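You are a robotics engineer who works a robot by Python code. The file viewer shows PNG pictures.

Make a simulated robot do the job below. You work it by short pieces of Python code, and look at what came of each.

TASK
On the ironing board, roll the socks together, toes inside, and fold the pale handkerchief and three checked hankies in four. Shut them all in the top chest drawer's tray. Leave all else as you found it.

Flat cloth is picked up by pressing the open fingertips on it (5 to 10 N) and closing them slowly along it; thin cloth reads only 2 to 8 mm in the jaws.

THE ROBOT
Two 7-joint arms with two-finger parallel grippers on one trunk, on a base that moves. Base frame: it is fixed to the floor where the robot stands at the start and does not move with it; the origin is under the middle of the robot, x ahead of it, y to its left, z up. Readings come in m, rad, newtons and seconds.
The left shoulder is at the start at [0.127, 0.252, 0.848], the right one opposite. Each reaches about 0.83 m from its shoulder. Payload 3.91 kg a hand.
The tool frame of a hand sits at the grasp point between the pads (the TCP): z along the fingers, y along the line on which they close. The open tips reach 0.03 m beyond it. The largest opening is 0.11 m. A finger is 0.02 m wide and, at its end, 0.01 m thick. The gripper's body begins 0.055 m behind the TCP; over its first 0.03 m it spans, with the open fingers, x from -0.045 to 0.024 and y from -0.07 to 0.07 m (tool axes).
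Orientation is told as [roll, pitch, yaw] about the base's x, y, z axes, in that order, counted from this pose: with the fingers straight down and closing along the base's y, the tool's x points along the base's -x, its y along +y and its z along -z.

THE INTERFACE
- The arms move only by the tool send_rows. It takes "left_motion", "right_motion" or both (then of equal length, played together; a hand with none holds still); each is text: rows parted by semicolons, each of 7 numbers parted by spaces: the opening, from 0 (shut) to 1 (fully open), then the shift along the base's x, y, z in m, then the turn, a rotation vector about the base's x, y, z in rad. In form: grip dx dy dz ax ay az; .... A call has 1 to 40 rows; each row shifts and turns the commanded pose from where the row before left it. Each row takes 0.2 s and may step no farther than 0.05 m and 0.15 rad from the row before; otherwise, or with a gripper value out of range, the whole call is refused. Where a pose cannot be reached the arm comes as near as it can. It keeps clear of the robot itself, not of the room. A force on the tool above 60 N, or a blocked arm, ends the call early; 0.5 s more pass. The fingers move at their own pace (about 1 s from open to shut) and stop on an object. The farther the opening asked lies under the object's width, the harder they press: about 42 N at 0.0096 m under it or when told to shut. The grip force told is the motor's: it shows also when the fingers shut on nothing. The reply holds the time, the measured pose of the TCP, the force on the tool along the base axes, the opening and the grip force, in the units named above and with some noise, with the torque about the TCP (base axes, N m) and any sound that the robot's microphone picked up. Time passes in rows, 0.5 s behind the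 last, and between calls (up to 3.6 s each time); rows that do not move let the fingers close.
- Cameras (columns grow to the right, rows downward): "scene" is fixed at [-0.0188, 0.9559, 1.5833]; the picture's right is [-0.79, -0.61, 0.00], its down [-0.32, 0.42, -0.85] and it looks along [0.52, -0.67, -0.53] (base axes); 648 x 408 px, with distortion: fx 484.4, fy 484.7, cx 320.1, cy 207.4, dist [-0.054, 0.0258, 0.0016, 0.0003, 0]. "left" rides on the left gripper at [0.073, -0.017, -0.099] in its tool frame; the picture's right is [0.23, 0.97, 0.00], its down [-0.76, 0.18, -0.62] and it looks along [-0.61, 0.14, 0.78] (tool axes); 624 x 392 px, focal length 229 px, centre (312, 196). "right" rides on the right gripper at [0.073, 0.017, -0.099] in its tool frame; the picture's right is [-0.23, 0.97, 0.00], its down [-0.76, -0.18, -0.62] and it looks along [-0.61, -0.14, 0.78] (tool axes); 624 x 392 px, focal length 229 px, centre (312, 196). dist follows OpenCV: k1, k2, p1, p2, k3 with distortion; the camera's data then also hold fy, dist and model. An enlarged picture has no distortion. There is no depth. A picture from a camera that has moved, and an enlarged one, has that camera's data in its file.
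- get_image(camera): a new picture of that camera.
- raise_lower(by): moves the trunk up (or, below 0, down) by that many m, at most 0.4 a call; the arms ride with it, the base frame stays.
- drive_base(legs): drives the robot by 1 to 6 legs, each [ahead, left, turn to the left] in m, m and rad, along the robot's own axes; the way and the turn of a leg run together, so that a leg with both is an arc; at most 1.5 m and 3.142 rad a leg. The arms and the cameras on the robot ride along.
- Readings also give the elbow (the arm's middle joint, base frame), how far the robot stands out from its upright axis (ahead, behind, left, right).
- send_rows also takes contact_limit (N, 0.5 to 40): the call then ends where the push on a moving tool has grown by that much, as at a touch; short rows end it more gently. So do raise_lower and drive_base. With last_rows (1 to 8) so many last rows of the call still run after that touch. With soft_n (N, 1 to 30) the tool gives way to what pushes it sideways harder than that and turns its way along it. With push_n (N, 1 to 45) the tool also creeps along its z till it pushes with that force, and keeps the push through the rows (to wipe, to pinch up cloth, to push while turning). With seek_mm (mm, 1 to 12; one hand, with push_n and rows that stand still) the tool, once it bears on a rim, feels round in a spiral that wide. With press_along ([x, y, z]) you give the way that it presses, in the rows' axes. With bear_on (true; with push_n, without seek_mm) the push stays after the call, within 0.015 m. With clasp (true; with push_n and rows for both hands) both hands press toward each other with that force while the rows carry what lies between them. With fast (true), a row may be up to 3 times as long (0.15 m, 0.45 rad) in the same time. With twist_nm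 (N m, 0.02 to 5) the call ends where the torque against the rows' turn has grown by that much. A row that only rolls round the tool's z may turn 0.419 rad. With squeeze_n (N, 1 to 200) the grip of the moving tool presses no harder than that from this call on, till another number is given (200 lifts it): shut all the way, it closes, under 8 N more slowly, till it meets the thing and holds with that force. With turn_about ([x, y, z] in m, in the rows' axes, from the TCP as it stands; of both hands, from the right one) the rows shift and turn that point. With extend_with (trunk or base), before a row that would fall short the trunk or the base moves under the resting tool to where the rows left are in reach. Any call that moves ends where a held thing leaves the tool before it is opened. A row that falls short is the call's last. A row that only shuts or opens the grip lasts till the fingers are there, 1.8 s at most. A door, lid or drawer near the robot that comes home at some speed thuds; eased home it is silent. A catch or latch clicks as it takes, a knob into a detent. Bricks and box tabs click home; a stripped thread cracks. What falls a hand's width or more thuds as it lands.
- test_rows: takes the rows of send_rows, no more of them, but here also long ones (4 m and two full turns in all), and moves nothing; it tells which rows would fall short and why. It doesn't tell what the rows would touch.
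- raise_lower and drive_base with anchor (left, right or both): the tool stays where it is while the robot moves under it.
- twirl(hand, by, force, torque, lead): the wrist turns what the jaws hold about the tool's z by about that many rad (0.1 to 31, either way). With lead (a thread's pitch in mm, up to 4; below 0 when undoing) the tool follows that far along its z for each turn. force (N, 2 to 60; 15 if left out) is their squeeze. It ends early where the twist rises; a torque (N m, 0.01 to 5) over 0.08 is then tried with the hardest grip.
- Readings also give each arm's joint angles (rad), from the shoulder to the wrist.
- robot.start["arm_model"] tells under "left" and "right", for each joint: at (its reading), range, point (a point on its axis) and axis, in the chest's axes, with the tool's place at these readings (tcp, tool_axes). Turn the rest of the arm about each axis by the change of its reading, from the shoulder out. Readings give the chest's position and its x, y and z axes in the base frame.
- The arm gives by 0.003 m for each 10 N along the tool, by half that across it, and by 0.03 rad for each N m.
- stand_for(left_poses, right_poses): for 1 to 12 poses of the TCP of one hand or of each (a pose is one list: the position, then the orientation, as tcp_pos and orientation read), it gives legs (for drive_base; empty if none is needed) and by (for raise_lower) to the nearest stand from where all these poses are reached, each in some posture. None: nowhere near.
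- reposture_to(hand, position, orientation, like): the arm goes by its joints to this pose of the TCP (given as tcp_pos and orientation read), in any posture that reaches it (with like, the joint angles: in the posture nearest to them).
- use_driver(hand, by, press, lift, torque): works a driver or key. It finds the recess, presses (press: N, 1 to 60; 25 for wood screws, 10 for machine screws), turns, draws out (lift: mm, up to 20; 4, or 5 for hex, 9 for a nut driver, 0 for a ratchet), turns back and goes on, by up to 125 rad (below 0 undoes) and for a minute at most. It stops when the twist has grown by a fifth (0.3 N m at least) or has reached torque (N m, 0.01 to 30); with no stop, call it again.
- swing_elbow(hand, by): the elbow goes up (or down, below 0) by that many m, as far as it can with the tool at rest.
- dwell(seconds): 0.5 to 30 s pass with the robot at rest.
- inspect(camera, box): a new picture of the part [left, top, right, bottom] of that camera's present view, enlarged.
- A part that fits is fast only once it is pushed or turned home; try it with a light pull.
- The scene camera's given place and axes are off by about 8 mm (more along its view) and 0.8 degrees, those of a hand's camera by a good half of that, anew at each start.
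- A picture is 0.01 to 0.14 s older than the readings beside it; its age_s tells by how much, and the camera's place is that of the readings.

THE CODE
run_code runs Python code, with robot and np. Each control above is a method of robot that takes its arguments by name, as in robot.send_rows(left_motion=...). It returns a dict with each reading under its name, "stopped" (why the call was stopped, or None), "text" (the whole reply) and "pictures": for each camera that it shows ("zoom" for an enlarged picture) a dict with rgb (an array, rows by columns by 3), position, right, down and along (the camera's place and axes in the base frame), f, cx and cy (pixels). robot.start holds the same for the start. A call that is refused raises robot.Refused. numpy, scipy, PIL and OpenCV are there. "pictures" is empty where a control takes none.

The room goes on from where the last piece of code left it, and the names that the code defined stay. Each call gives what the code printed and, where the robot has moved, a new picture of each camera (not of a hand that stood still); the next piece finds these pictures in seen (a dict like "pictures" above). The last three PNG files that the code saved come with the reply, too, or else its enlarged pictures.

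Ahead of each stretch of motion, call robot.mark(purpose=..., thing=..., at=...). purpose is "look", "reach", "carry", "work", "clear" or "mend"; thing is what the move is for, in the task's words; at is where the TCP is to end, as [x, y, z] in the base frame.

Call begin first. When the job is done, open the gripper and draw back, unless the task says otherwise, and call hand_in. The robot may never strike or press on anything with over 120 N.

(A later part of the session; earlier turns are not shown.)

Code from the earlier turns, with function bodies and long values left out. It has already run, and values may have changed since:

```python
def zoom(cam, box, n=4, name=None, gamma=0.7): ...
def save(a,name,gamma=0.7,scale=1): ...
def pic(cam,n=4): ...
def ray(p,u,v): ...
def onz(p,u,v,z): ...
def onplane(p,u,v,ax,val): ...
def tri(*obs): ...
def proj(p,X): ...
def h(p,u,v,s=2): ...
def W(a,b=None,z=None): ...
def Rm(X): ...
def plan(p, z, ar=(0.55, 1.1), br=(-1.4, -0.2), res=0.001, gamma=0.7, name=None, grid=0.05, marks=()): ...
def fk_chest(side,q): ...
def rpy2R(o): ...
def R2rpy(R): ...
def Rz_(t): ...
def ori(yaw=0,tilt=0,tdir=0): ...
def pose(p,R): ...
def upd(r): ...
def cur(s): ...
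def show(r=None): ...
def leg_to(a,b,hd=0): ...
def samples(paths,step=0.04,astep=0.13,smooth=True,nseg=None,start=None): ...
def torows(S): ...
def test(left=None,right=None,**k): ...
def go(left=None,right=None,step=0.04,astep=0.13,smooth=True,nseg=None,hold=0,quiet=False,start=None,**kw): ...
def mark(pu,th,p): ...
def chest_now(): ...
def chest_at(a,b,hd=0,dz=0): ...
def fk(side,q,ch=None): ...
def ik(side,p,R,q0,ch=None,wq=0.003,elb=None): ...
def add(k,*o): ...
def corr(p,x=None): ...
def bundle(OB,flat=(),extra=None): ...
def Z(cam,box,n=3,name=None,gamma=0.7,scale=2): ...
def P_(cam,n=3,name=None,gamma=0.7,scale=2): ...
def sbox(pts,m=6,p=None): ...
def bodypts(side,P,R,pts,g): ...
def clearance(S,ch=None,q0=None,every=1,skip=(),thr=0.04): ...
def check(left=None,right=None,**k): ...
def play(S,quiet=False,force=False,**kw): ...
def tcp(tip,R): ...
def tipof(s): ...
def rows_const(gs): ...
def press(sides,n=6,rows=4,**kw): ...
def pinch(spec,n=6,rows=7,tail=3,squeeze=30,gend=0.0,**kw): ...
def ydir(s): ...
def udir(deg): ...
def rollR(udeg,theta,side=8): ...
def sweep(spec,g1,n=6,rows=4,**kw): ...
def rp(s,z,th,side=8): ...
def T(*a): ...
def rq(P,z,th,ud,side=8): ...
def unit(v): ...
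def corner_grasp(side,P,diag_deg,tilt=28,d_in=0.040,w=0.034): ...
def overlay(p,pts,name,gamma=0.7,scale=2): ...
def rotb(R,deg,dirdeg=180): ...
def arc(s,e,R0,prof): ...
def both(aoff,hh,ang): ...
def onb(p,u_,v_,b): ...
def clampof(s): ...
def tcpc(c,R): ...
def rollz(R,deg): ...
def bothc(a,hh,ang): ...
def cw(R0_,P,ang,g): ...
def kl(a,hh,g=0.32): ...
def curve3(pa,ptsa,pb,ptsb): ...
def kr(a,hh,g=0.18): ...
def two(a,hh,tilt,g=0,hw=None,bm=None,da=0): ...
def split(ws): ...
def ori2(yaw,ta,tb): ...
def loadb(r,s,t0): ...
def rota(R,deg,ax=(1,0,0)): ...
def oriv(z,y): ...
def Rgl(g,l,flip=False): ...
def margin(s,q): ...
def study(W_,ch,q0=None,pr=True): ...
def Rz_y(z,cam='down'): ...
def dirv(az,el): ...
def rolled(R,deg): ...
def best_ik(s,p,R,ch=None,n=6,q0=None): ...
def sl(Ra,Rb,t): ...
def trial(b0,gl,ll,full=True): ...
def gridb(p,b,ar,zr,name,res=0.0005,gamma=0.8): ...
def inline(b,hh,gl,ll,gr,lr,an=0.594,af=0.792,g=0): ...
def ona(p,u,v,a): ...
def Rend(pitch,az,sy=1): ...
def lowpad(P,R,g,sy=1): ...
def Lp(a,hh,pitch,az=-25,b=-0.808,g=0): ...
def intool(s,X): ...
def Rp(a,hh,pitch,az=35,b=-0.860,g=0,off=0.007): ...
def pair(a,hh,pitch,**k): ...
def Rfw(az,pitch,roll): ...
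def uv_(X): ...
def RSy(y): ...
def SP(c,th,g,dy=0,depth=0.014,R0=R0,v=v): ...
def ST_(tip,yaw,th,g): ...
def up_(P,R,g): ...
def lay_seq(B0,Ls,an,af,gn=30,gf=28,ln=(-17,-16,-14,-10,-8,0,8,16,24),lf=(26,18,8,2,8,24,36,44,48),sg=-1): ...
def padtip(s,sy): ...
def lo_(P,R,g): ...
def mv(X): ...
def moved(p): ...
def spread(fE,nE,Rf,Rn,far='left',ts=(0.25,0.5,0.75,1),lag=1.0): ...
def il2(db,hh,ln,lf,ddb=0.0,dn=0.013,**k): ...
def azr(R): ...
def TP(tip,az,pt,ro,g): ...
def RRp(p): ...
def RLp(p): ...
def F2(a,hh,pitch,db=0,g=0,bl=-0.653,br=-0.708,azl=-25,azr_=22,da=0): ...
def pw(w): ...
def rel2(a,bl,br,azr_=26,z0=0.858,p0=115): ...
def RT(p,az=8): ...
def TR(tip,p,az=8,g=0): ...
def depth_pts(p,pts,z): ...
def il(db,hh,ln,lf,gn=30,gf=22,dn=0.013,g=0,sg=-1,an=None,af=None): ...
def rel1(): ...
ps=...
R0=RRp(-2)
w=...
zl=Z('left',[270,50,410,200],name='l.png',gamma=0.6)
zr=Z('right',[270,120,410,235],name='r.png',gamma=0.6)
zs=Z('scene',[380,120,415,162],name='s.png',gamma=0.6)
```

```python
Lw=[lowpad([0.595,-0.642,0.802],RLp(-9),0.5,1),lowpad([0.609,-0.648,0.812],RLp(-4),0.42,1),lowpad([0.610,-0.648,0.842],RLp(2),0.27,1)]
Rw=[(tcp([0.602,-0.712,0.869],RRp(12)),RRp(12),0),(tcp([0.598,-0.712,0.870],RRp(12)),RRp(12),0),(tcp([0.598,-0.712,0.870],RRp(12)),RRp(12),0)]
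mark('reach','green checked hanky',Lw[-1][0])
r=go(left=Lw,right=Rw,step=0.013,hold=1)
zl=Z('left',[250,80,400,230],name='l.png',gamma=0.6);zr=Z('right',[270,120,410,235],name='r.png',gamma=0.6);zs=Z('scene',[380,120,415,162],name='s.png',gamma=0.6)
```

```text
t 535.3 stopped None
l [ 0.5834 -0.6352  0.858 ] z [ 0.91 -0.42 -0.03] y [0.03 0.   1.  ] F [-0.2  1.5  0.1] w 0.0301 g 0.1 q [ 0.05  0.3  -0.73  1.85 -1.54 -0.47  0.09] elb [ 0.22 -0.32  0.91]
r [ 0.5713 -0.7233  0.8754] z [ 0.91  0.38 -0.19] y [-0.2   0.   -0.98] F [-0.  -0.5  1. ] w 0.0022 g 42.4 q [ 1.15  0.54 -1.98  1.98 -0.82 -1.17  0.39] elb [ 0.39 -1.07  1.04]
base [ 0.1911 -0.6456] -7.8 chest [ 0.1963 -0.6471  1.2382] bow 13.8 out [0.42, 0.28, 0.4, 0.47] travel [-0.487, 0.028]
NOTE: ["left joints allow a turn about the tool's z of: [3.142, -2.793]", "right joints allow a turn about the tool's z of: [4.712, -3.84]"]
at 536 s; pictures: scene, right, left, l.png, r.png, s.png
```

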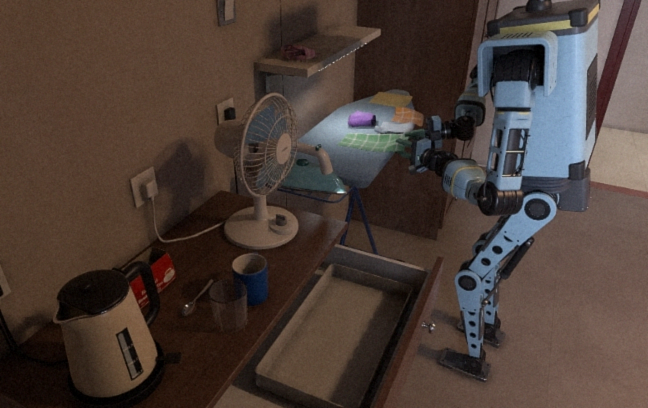

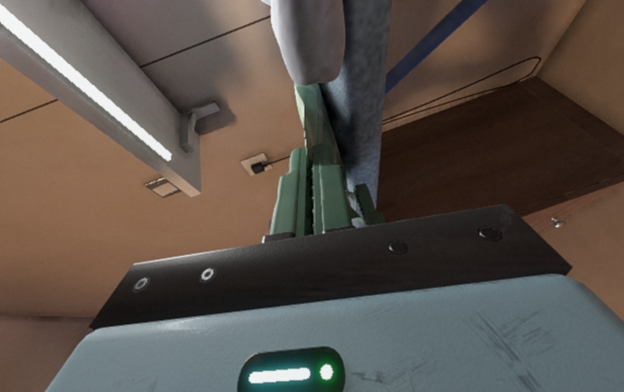

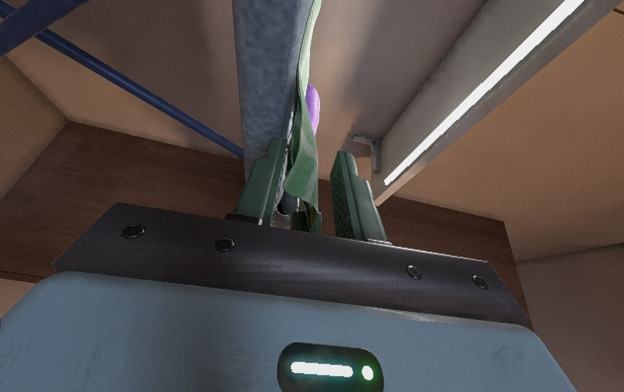

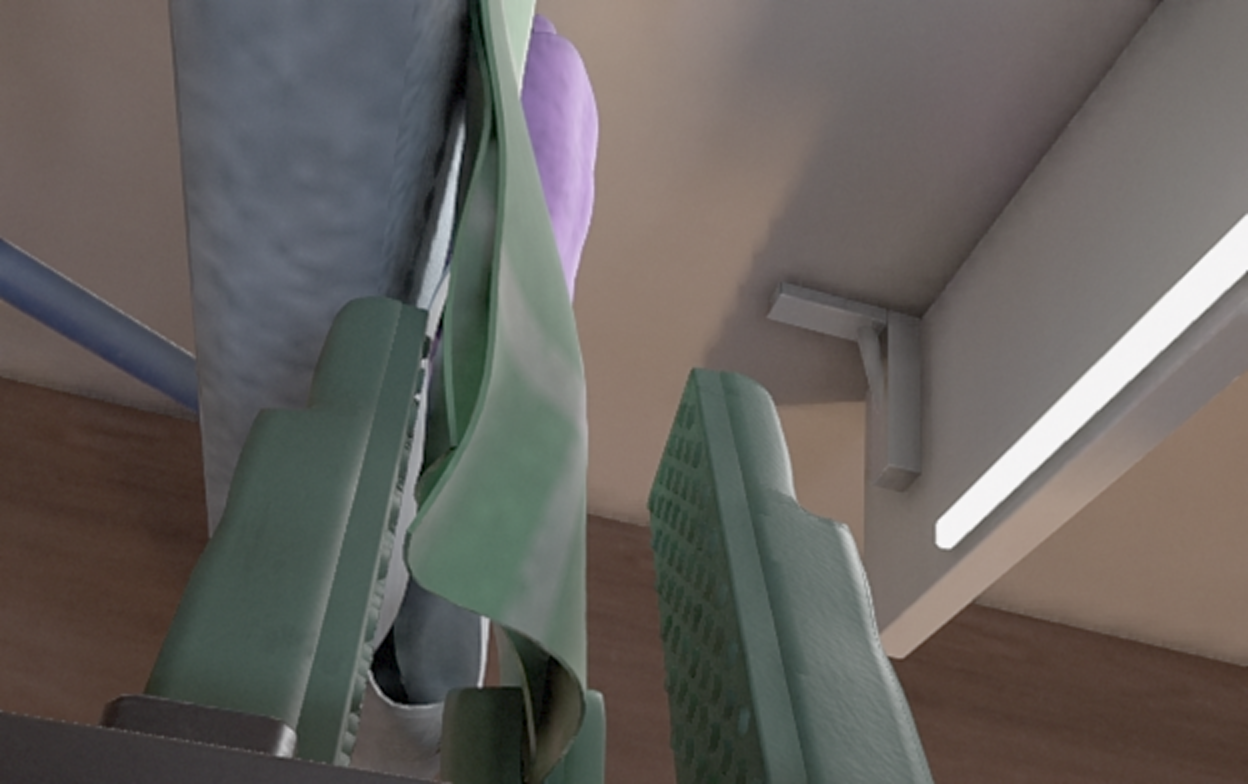

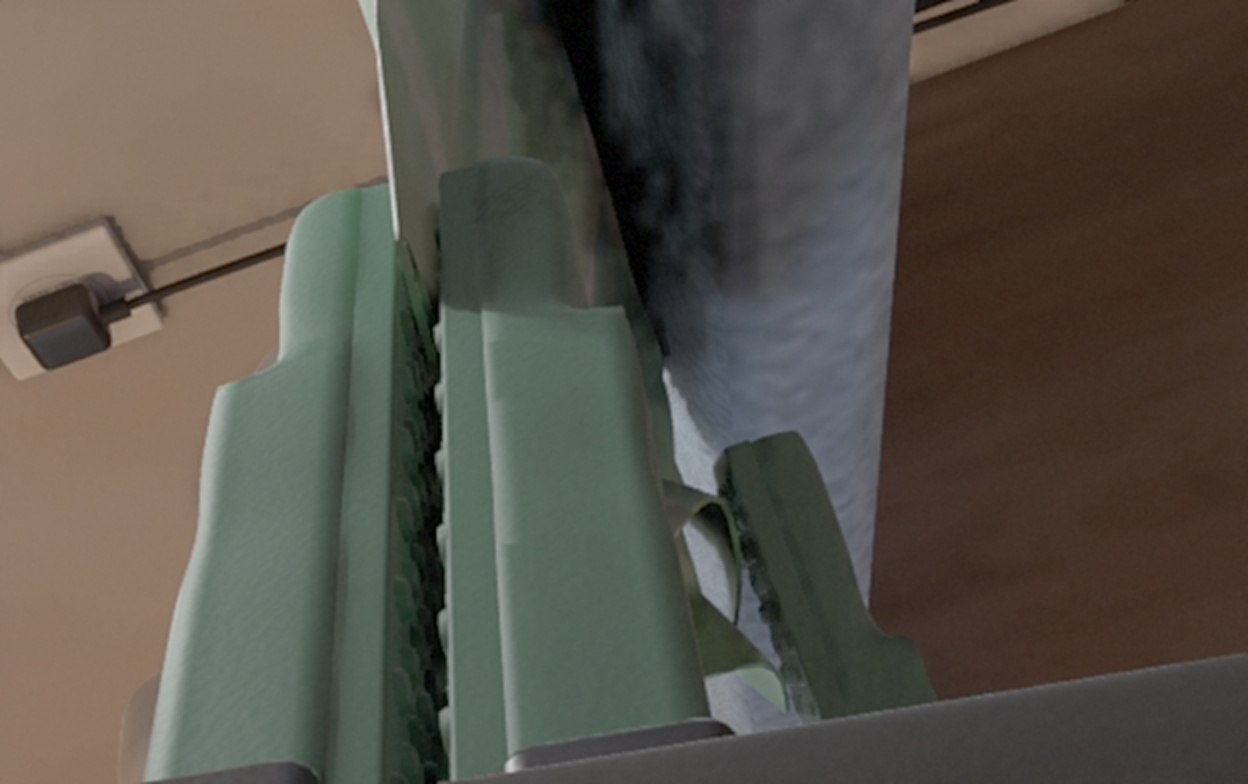

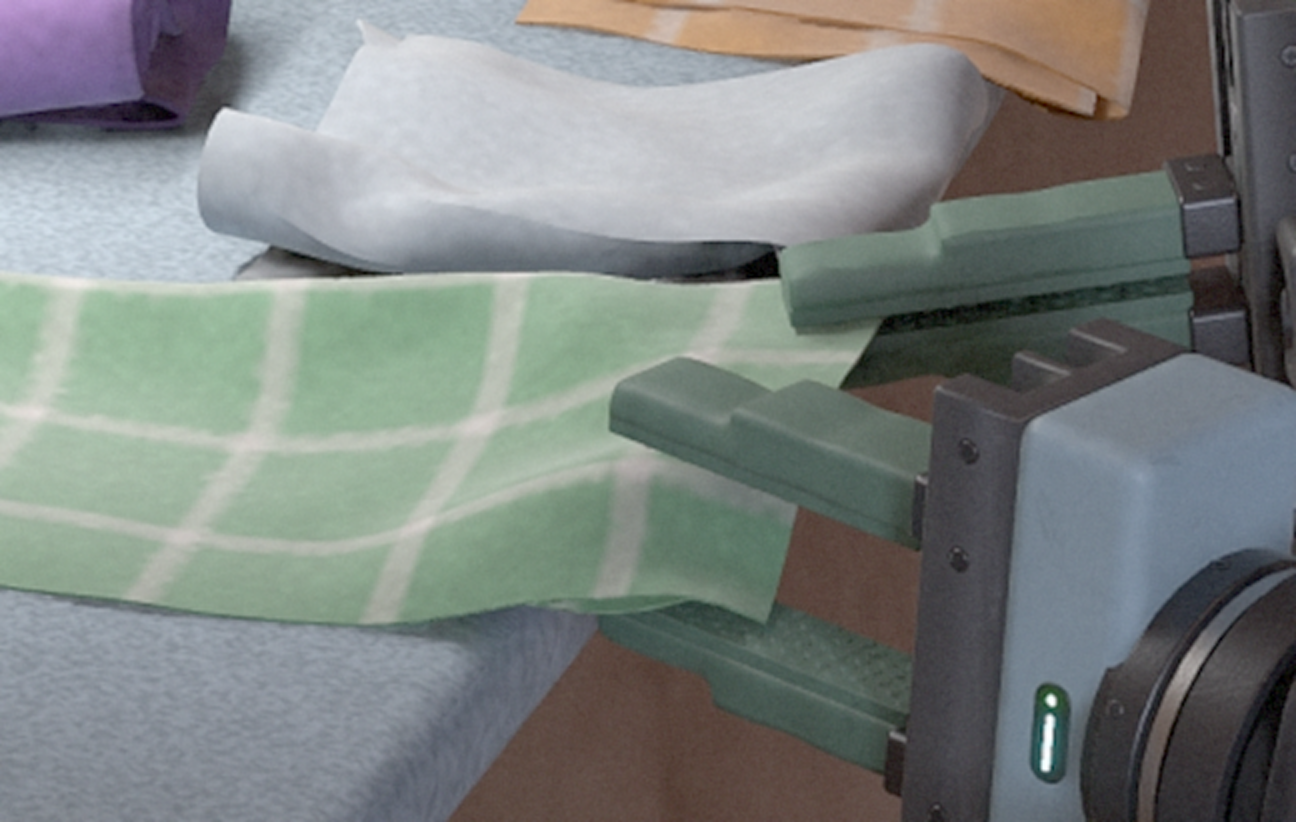

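```python
mark('work','green checked hanky',tcp([0.610,-0.645,0.864],RLp(12)))
r=go(left=[lowpad([0.611,-0.646,0.851],RLp(7),0.12,1),(tcp([0.610,-0.645,0.862],RLp(12)),RLp(12),0)],step=0.015,hold=4)
zl=Z('left',[250,60,390,220],name='l.png',gamma=0.6);zs=Z('scene',[380,120,415,162],name='s0.png',gamma=0.6);ps=Z('scene',[330,95,430,170],name='s.png')
```

```text
t 537.1 stopped None
l [ 0.5834 -0.6327  0.8677] z [ 0.88 -0.43 -0.19] y [ 0.21 -0.    0.98] F [0.2 1.3 0.3] w 0.0022 g 41.7 q [ 0.08  0.34 -0.75  1.99 -0.95 -0.56 -0.37] elb [ 0.23 -0.3   0.91]
r [ 0.5715 -0.7231  0.8755] z [ 0.91  0.38 -0.19] y [-0.2   0.   -0.98] F [-0.2 -0.1  1.2] w 0.0022 g 41.8 q [ 1.15  0.54 -1.98  1.98 -0.82 -1.17  0.39] elb [ 0.39 -1.07  1.04]
base [ 0.1911 -0.6456] -7.8 chest [ 0.1964 -0.6471  1.2382] bow 13.8 out [0.42, 0.28, 0.42, 0.47] travel [-0.487, 0.028]
NOTE: ["left joints allow a turn about the tool's z of: [3.84, -1.047]"]
at 540 s; pictures: scene, left, l.png, s0.png, s.png
```

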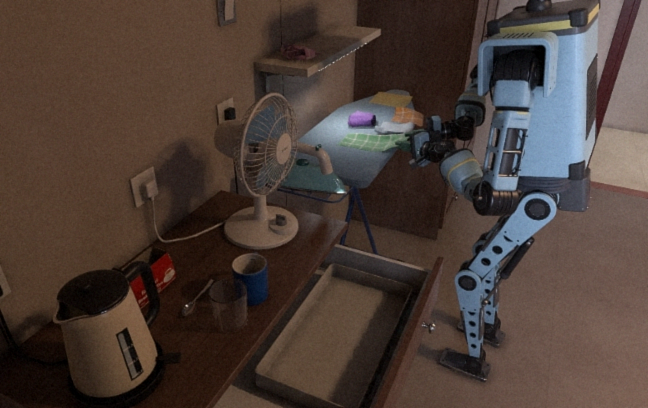

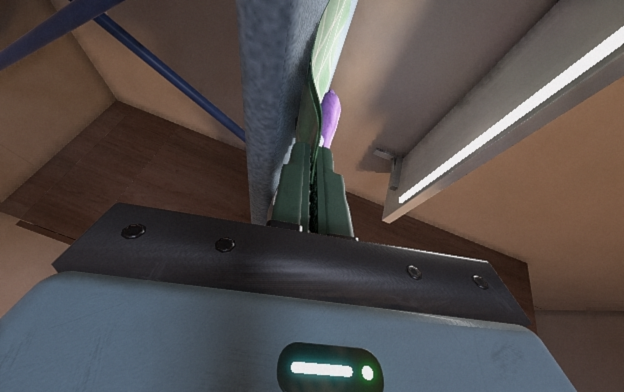

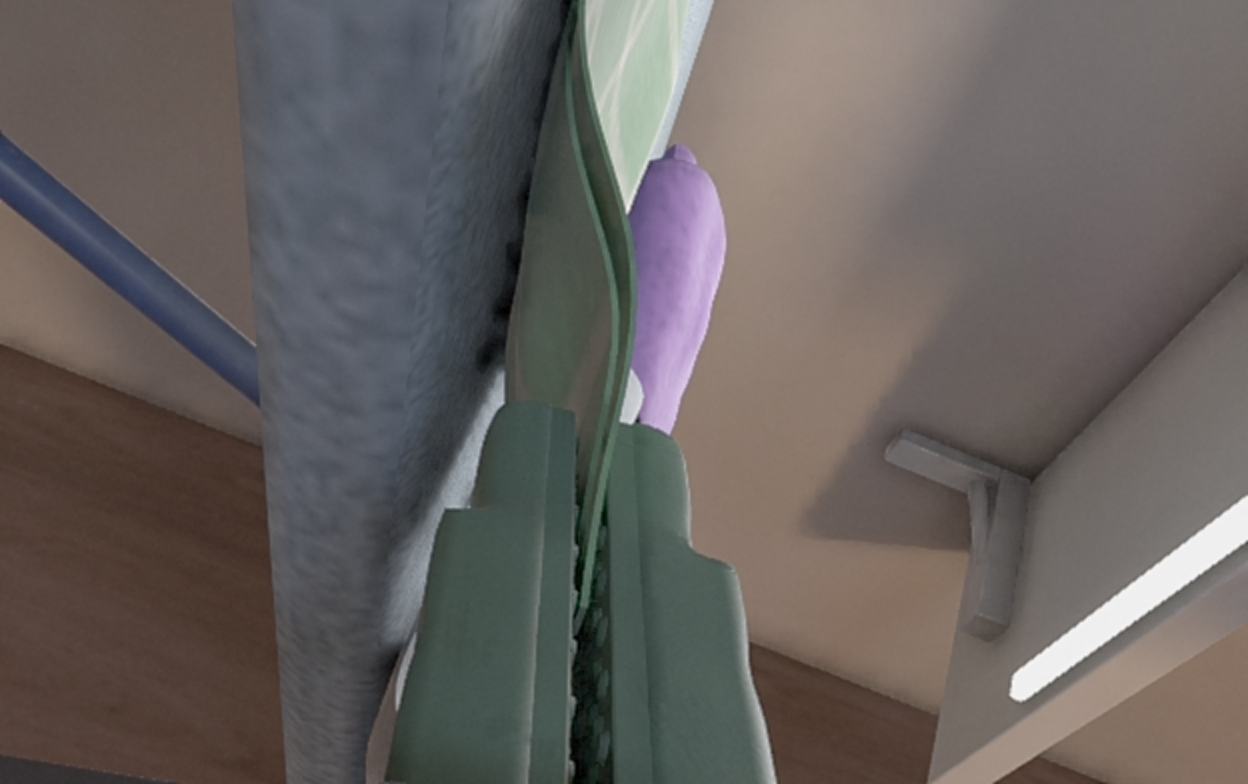

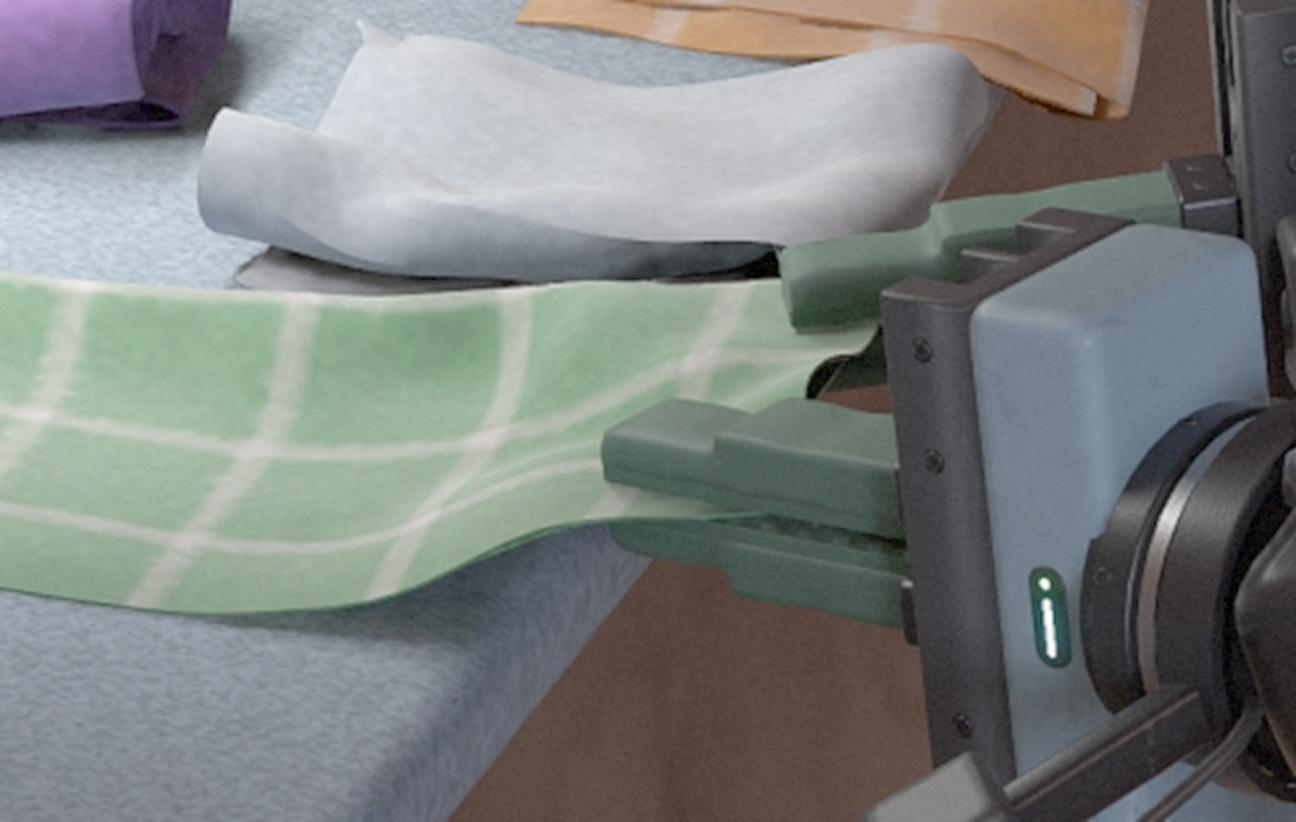

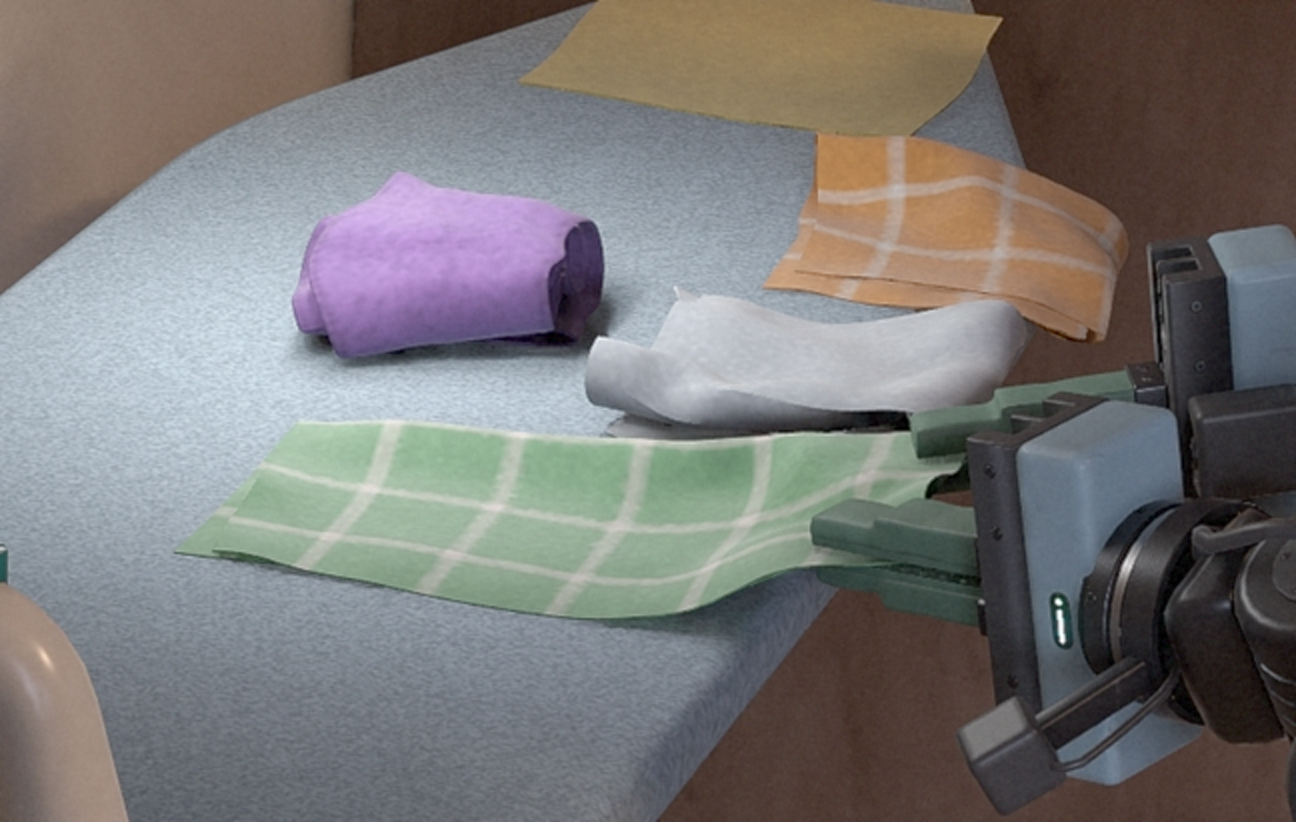

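```python
def F3(a,hh,pitch,bl,br,off=0.0035,azr_=22,g=0):
    Rl,Rr=Rend(pitch,-25,1),Rend(pitch,azr_,-1);d=np.array([np.cos(np.radians(pitch)),0,-np.sin(np.radians(pitch))])
    return (tcp(np.array([a,bl,0.835+hh])+off*d,Rl),Rl,g),(tcp(np.array([a,br,0.835+hh])-off*d,Rr),Rr,g)
ws=[F3(0.565,0.055,25,-0.624,-0.698,0.005),F3(0.527,0.087,39,-0.612,-0.688)]
w_rest=[F3(0.563,0.105,58,-0.611,-0.687),F3(0.606,0.101,75,-0.611,-0.687,azr_=23),F3(0.647,0.080,90,-0.611,-0.687,azr_=24),F3(0.674,0.050,105,-0.611,-0.687,azr_=25),F3(0.686,0.023,115,-0.611,-0.687,azr_=26)]
if check(left=[w[0] for w in ws+w_rest],right=[w[1] for w in ws+w_rest]):
    mark('work','green checked hanky',w_rest[-1][0][0])
    r=go(left=[w[0] for w in ws],right=[w[1] for w in ws],step=0.02,astep=0.09)
    ps=Z('scene',[345,100,445,175],name='s.png');pr=P_('right',name='r.png');pl=P_('left',name='l.png')
```

```text
TEST 18 rows: left hand would fall short: row 5 (row 5: joint 4 at its end (1 is at the shoulder); short by 0.014 m and 0.105 rad; another posture of the arm reaches the last pose; with extend_with the robot looks for a place from which the rows are in reach)
left ik err 0.0006 q [ 0.94  0.13 -0.38  1.16  0.96 -1.92 -0.86] elb [ 0.49 -0.4   1.  ]
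right ik err 0.0001 q [ 1.43 -0.04 -1.38  0.58  1.79 -1.53 -1.06] elb [ 0.49 -0.9   1.12]
hands (0.054, 'body', 'body', 0)
near: {('right', 'pale'): (0.025, 'fing', 0), ('right', 'socks'): (0.029, 'body', 18)}
at 541 s; pictures: scene
```

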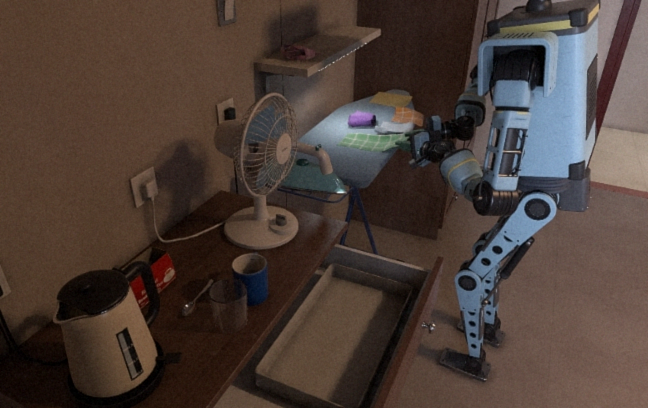

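```python
for a_,h_,p_,a2,p2 in ((0.518,0.074,30,0.562,52),(0.514,0.068,26,0.562,50)):
    ws=[F3(0.565,0.048,20,-0.626,-0.70,0.005),F3(a_,h_,p_,-0.616,-0.692)]
    w_rest=[F3(a2,0.102,p2,-0.615,-0.691),F3(0.606,0.101,73,-0.613,-0.689,azr_=23),F3(0.647,0.080,90,-0.612,-0.688,azr_=24),F3(0.674,0.050,105,-0.611,-0.687,azr_=25),F3(0.686,0.023,115,-0.611,-0.687,azr_=26)]
    ok=check(left=[w[0] for w in ws+w_rest],right=[w[1] for w in ws+w_rest])
    if ok: break
if ok:
    mark('work','green checked hanky',w_rest[-1][0][0])
    r=go(left=[w[0] for w in ws],right=[w[1] for w in ws],step=0.02,astep=0.09)
    ps=Z('scene',[345,100,445,175],name='s.png');pr=P_('right',name='r.png');pl=P_('left',name='l.png')
```

```text
TEST 18 rows: every row is in reach
left ik err 0.0000 q [ 0.94  0.12 -0.36  1.16  0.94 -1.93 -0.87] elb [ 0.49 -0.4   1.  ]
right ik err 0.0001 q [ 1.43 -0.04 -1.37  0.58  1.78 -1.53 -1.06] elb [ 0.49 -0.9   1.11]
hands (0.054, 'body', 'body', 0)
near: {('right', 'pale'): (0.025, 'fing', 0), ('right', 'socks'): (0.029, 'body', 18)}
t 543.3 stopped None
l [ 0.4967 -0.6041  0.9206] z [ 0.78 -0.43 -0.45] y [ 0.5  -0.01  0.87] F [ 0.5 -3.  -0.3] w 0.0022 g 42.2 q [ 0.04  0.53 -0.89  2.44 -0.54 -1.03 -0.57] elb [ 0.23 -0.25  0.94]
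r [ 0.4897 -0.7023  0.9241] z [ 0.8   0.38 -0.46] y [-0.5   0.   -0.87] F [-0.8  4.3  1.4] w 0.0022 g 42.4 q [ 1.18  0.54 -1.95  2.37 -0.4  -1.38  0.17] elb [ 0.4  -1.08  1.05]
base [ 0.1911 -0.6456] -7.8 chest [ 0.1962 -0.647   1.2386] bow 13.7 out [0.34, 0.28, 0.48, 0.47] travel [-0.487, 0.028]
NOTE: ["left joints allow a turn about the tool's z of: [3.84, 0.0]", "right joints allow a turn about the tool's z of: [3.491, -4.014]"]
at 543 s; pictures: scene, right, left, s.png, r.png, l.png
```

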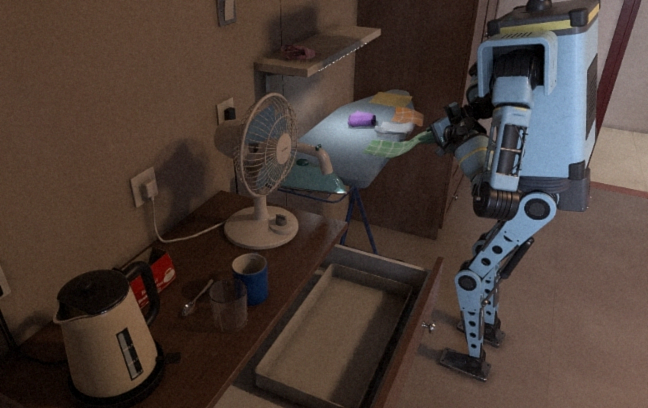

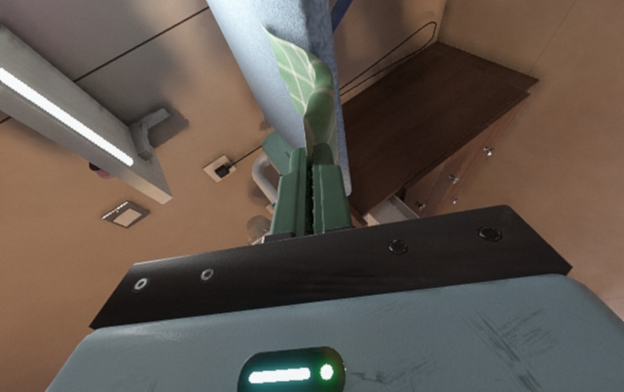

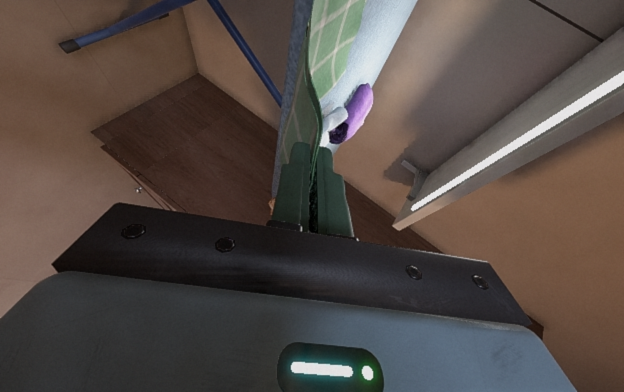

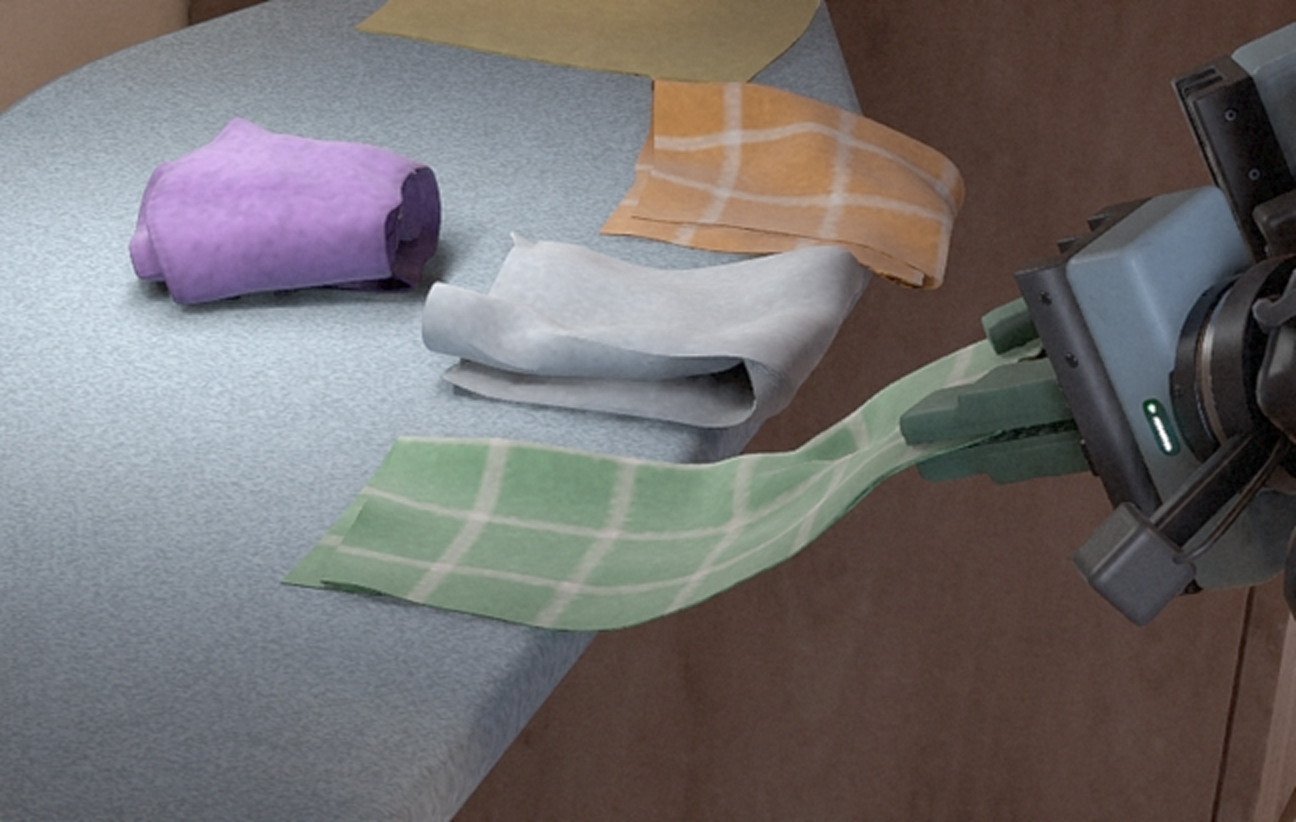

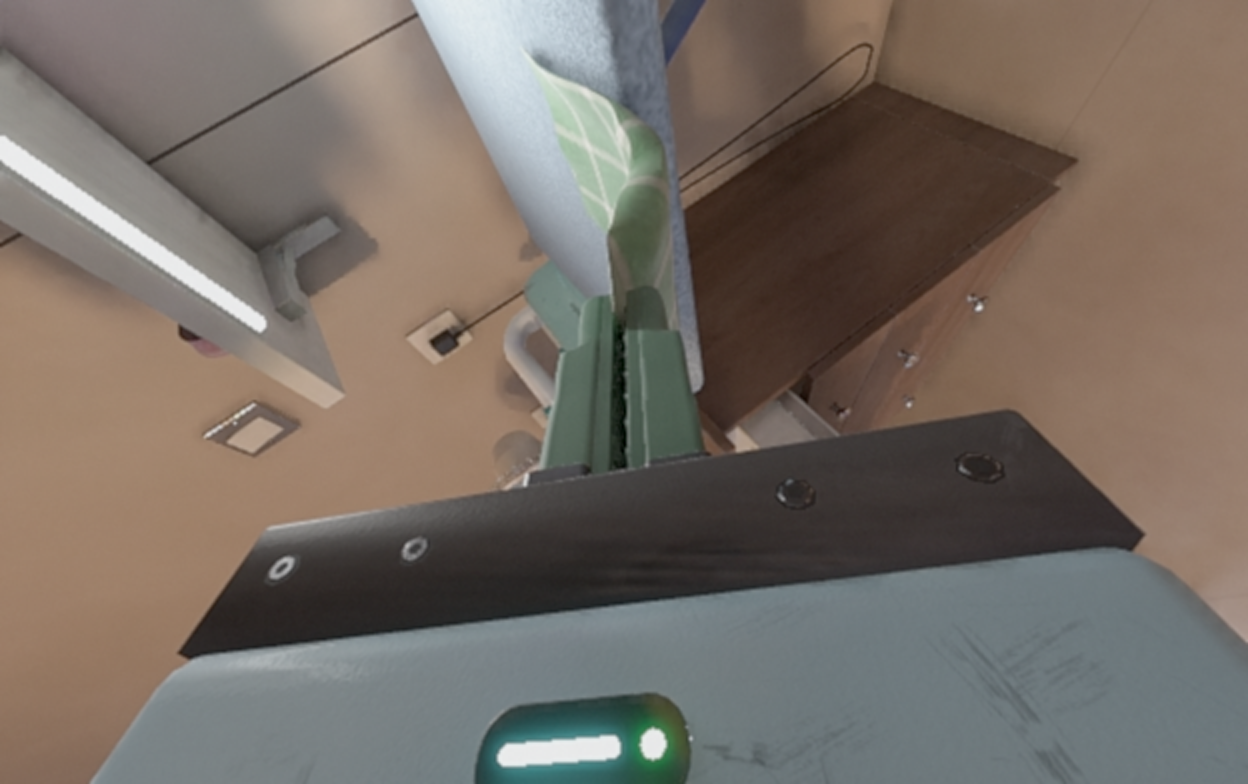

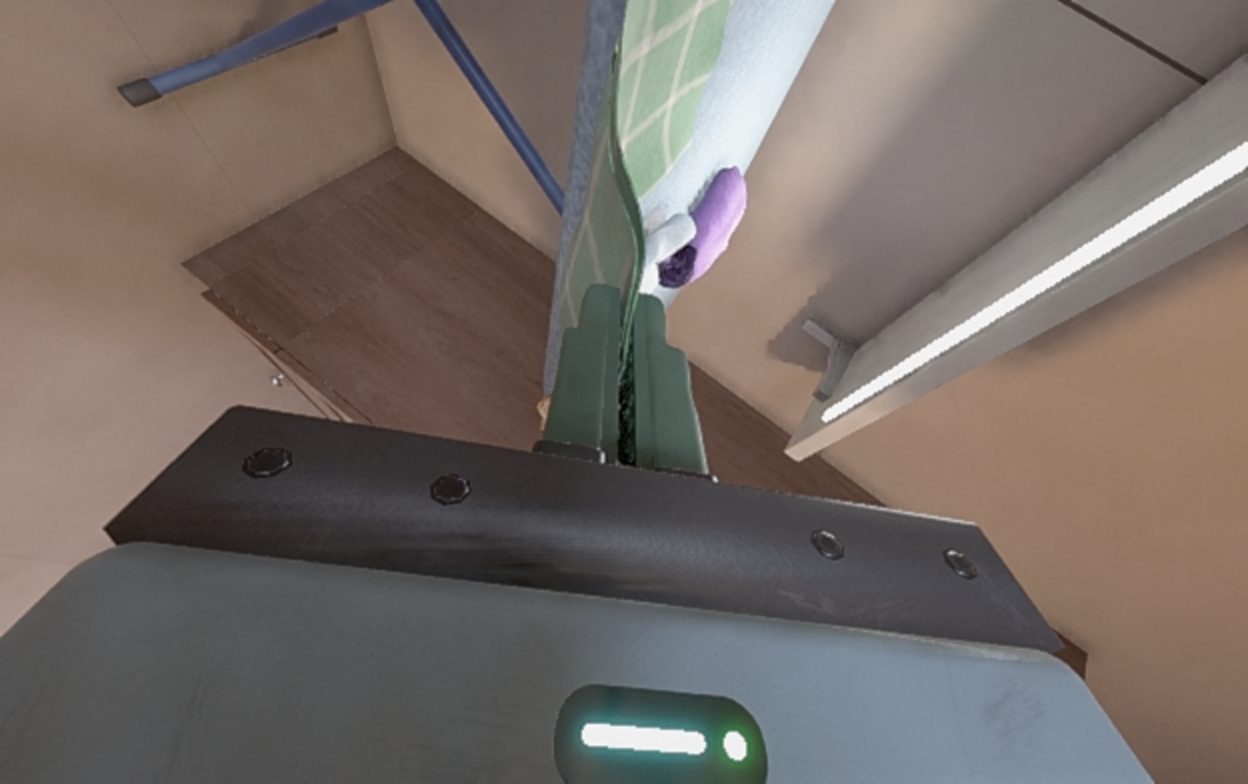

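```python
print(Rm(onz(ps,281/2,582/2,0.834)),Rm(onz(ps,322/2,583/2,0.837)),Rm(onz(ps,400/2,437/2,0.846)),Rm(onz(ps,545/2,628/2,0.834)))
print(T(h(ps,400,437),h(pr,524,52)))
print(tipof('left'),tipof('right'))
```

```text
[ 0.716  -0.5694  0.834 ] [ 0.7014 -0.5685  0.837 ] [ 0.7117 -0.6732  0.846 ] [ 0.6259 -0.5739  0.834 ]
(array([ 0.7144, -0.6832,  0.8395]), [0.0021, 0.0021])
[ 0.5202 -0.6169  0.907 ] [ 0.5137 -0.6909  0.9103]
at 543 s; pictures: none, as the robot has not moved
```

```python
w_rest=[F3(0.562,0.102,52,-0.608,-0.679),F3(0.606,0.101,73,-0.599,-0.670,azr_=23),F3(0.648,0.080,90,-0.593,-0.664,azr_=24),F3(0.676,0.050,105,-0.590,-0.661,azr_=25),F3(0.689,0.024,115,-0.589,-0.660,azr_=25)]
if check(left=[w[0] for w in w_rest],right=[w[1] for w in w_rest]):
    r=go(left=[w[0] for w in w_rest],right=[w[1] for w in w_rest],step=0.022,astep=0.1,hold=1)
    ps=Z('scene',[345,100,445,175],name='s.png');pr=P_('right',name='r.png');pl=P_('left',name='l.png')
```

```text
TEST 14 rows: every row is in reach
left ik err 0.0000 q [ 0.94  0.2  -0.41  1.17  1.03 -1.91 -0.87] elb [ 0.49 -0.38  1.  ]
right ik err 0.0003 q [ 1.44 -0.18 -1.33  0.38  1.72 -1.55 -1.11] elb [ 0.49 -0.85  1.12]
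hands (0.057, 'body', 'body', 4)
near: {}
t 547.5 stopped None
l [ 0.6998 -0.5755  0.8807] z [-0.38 -0.42 -0.83] y [ 0.91  0.01 -0.42] F [0.4 1.  0.3] w 0.0022 g 42.1 q [ 1.    0.29 -0.59  1.18  1.2  -1.81 -0.82] elb [ 0.5  -0.35  1.02]
r [ 0.7027 -0.6737  0.8871] z [-0.38  0.41 -0.83] y [-0.91 -0.    0.42] F [-0.4 -0.   0.4] w 0.0022 g 41.7 q [ 1.46 -0.2  -1.43  0.34  1.82 -1.54 -1.14] elb [ 0.49 -0.85  1.13]
base [ 0.191  -0.6457] -7.8 chest [ 0.1958 -0.6472  1.2388] bow 13.7 out [0.66, 0.28, 0.41, 0.32] travel [-0.487, 0.028]
NOTE: ["left joints allow a turn about the tool's z of: [2.094, -3.84]", "right joints allow a turn about the tool's z of: [4.189, -1.745]"]
at 547 s; pictures: scene, right, left, s.png, r.png, l.png
```

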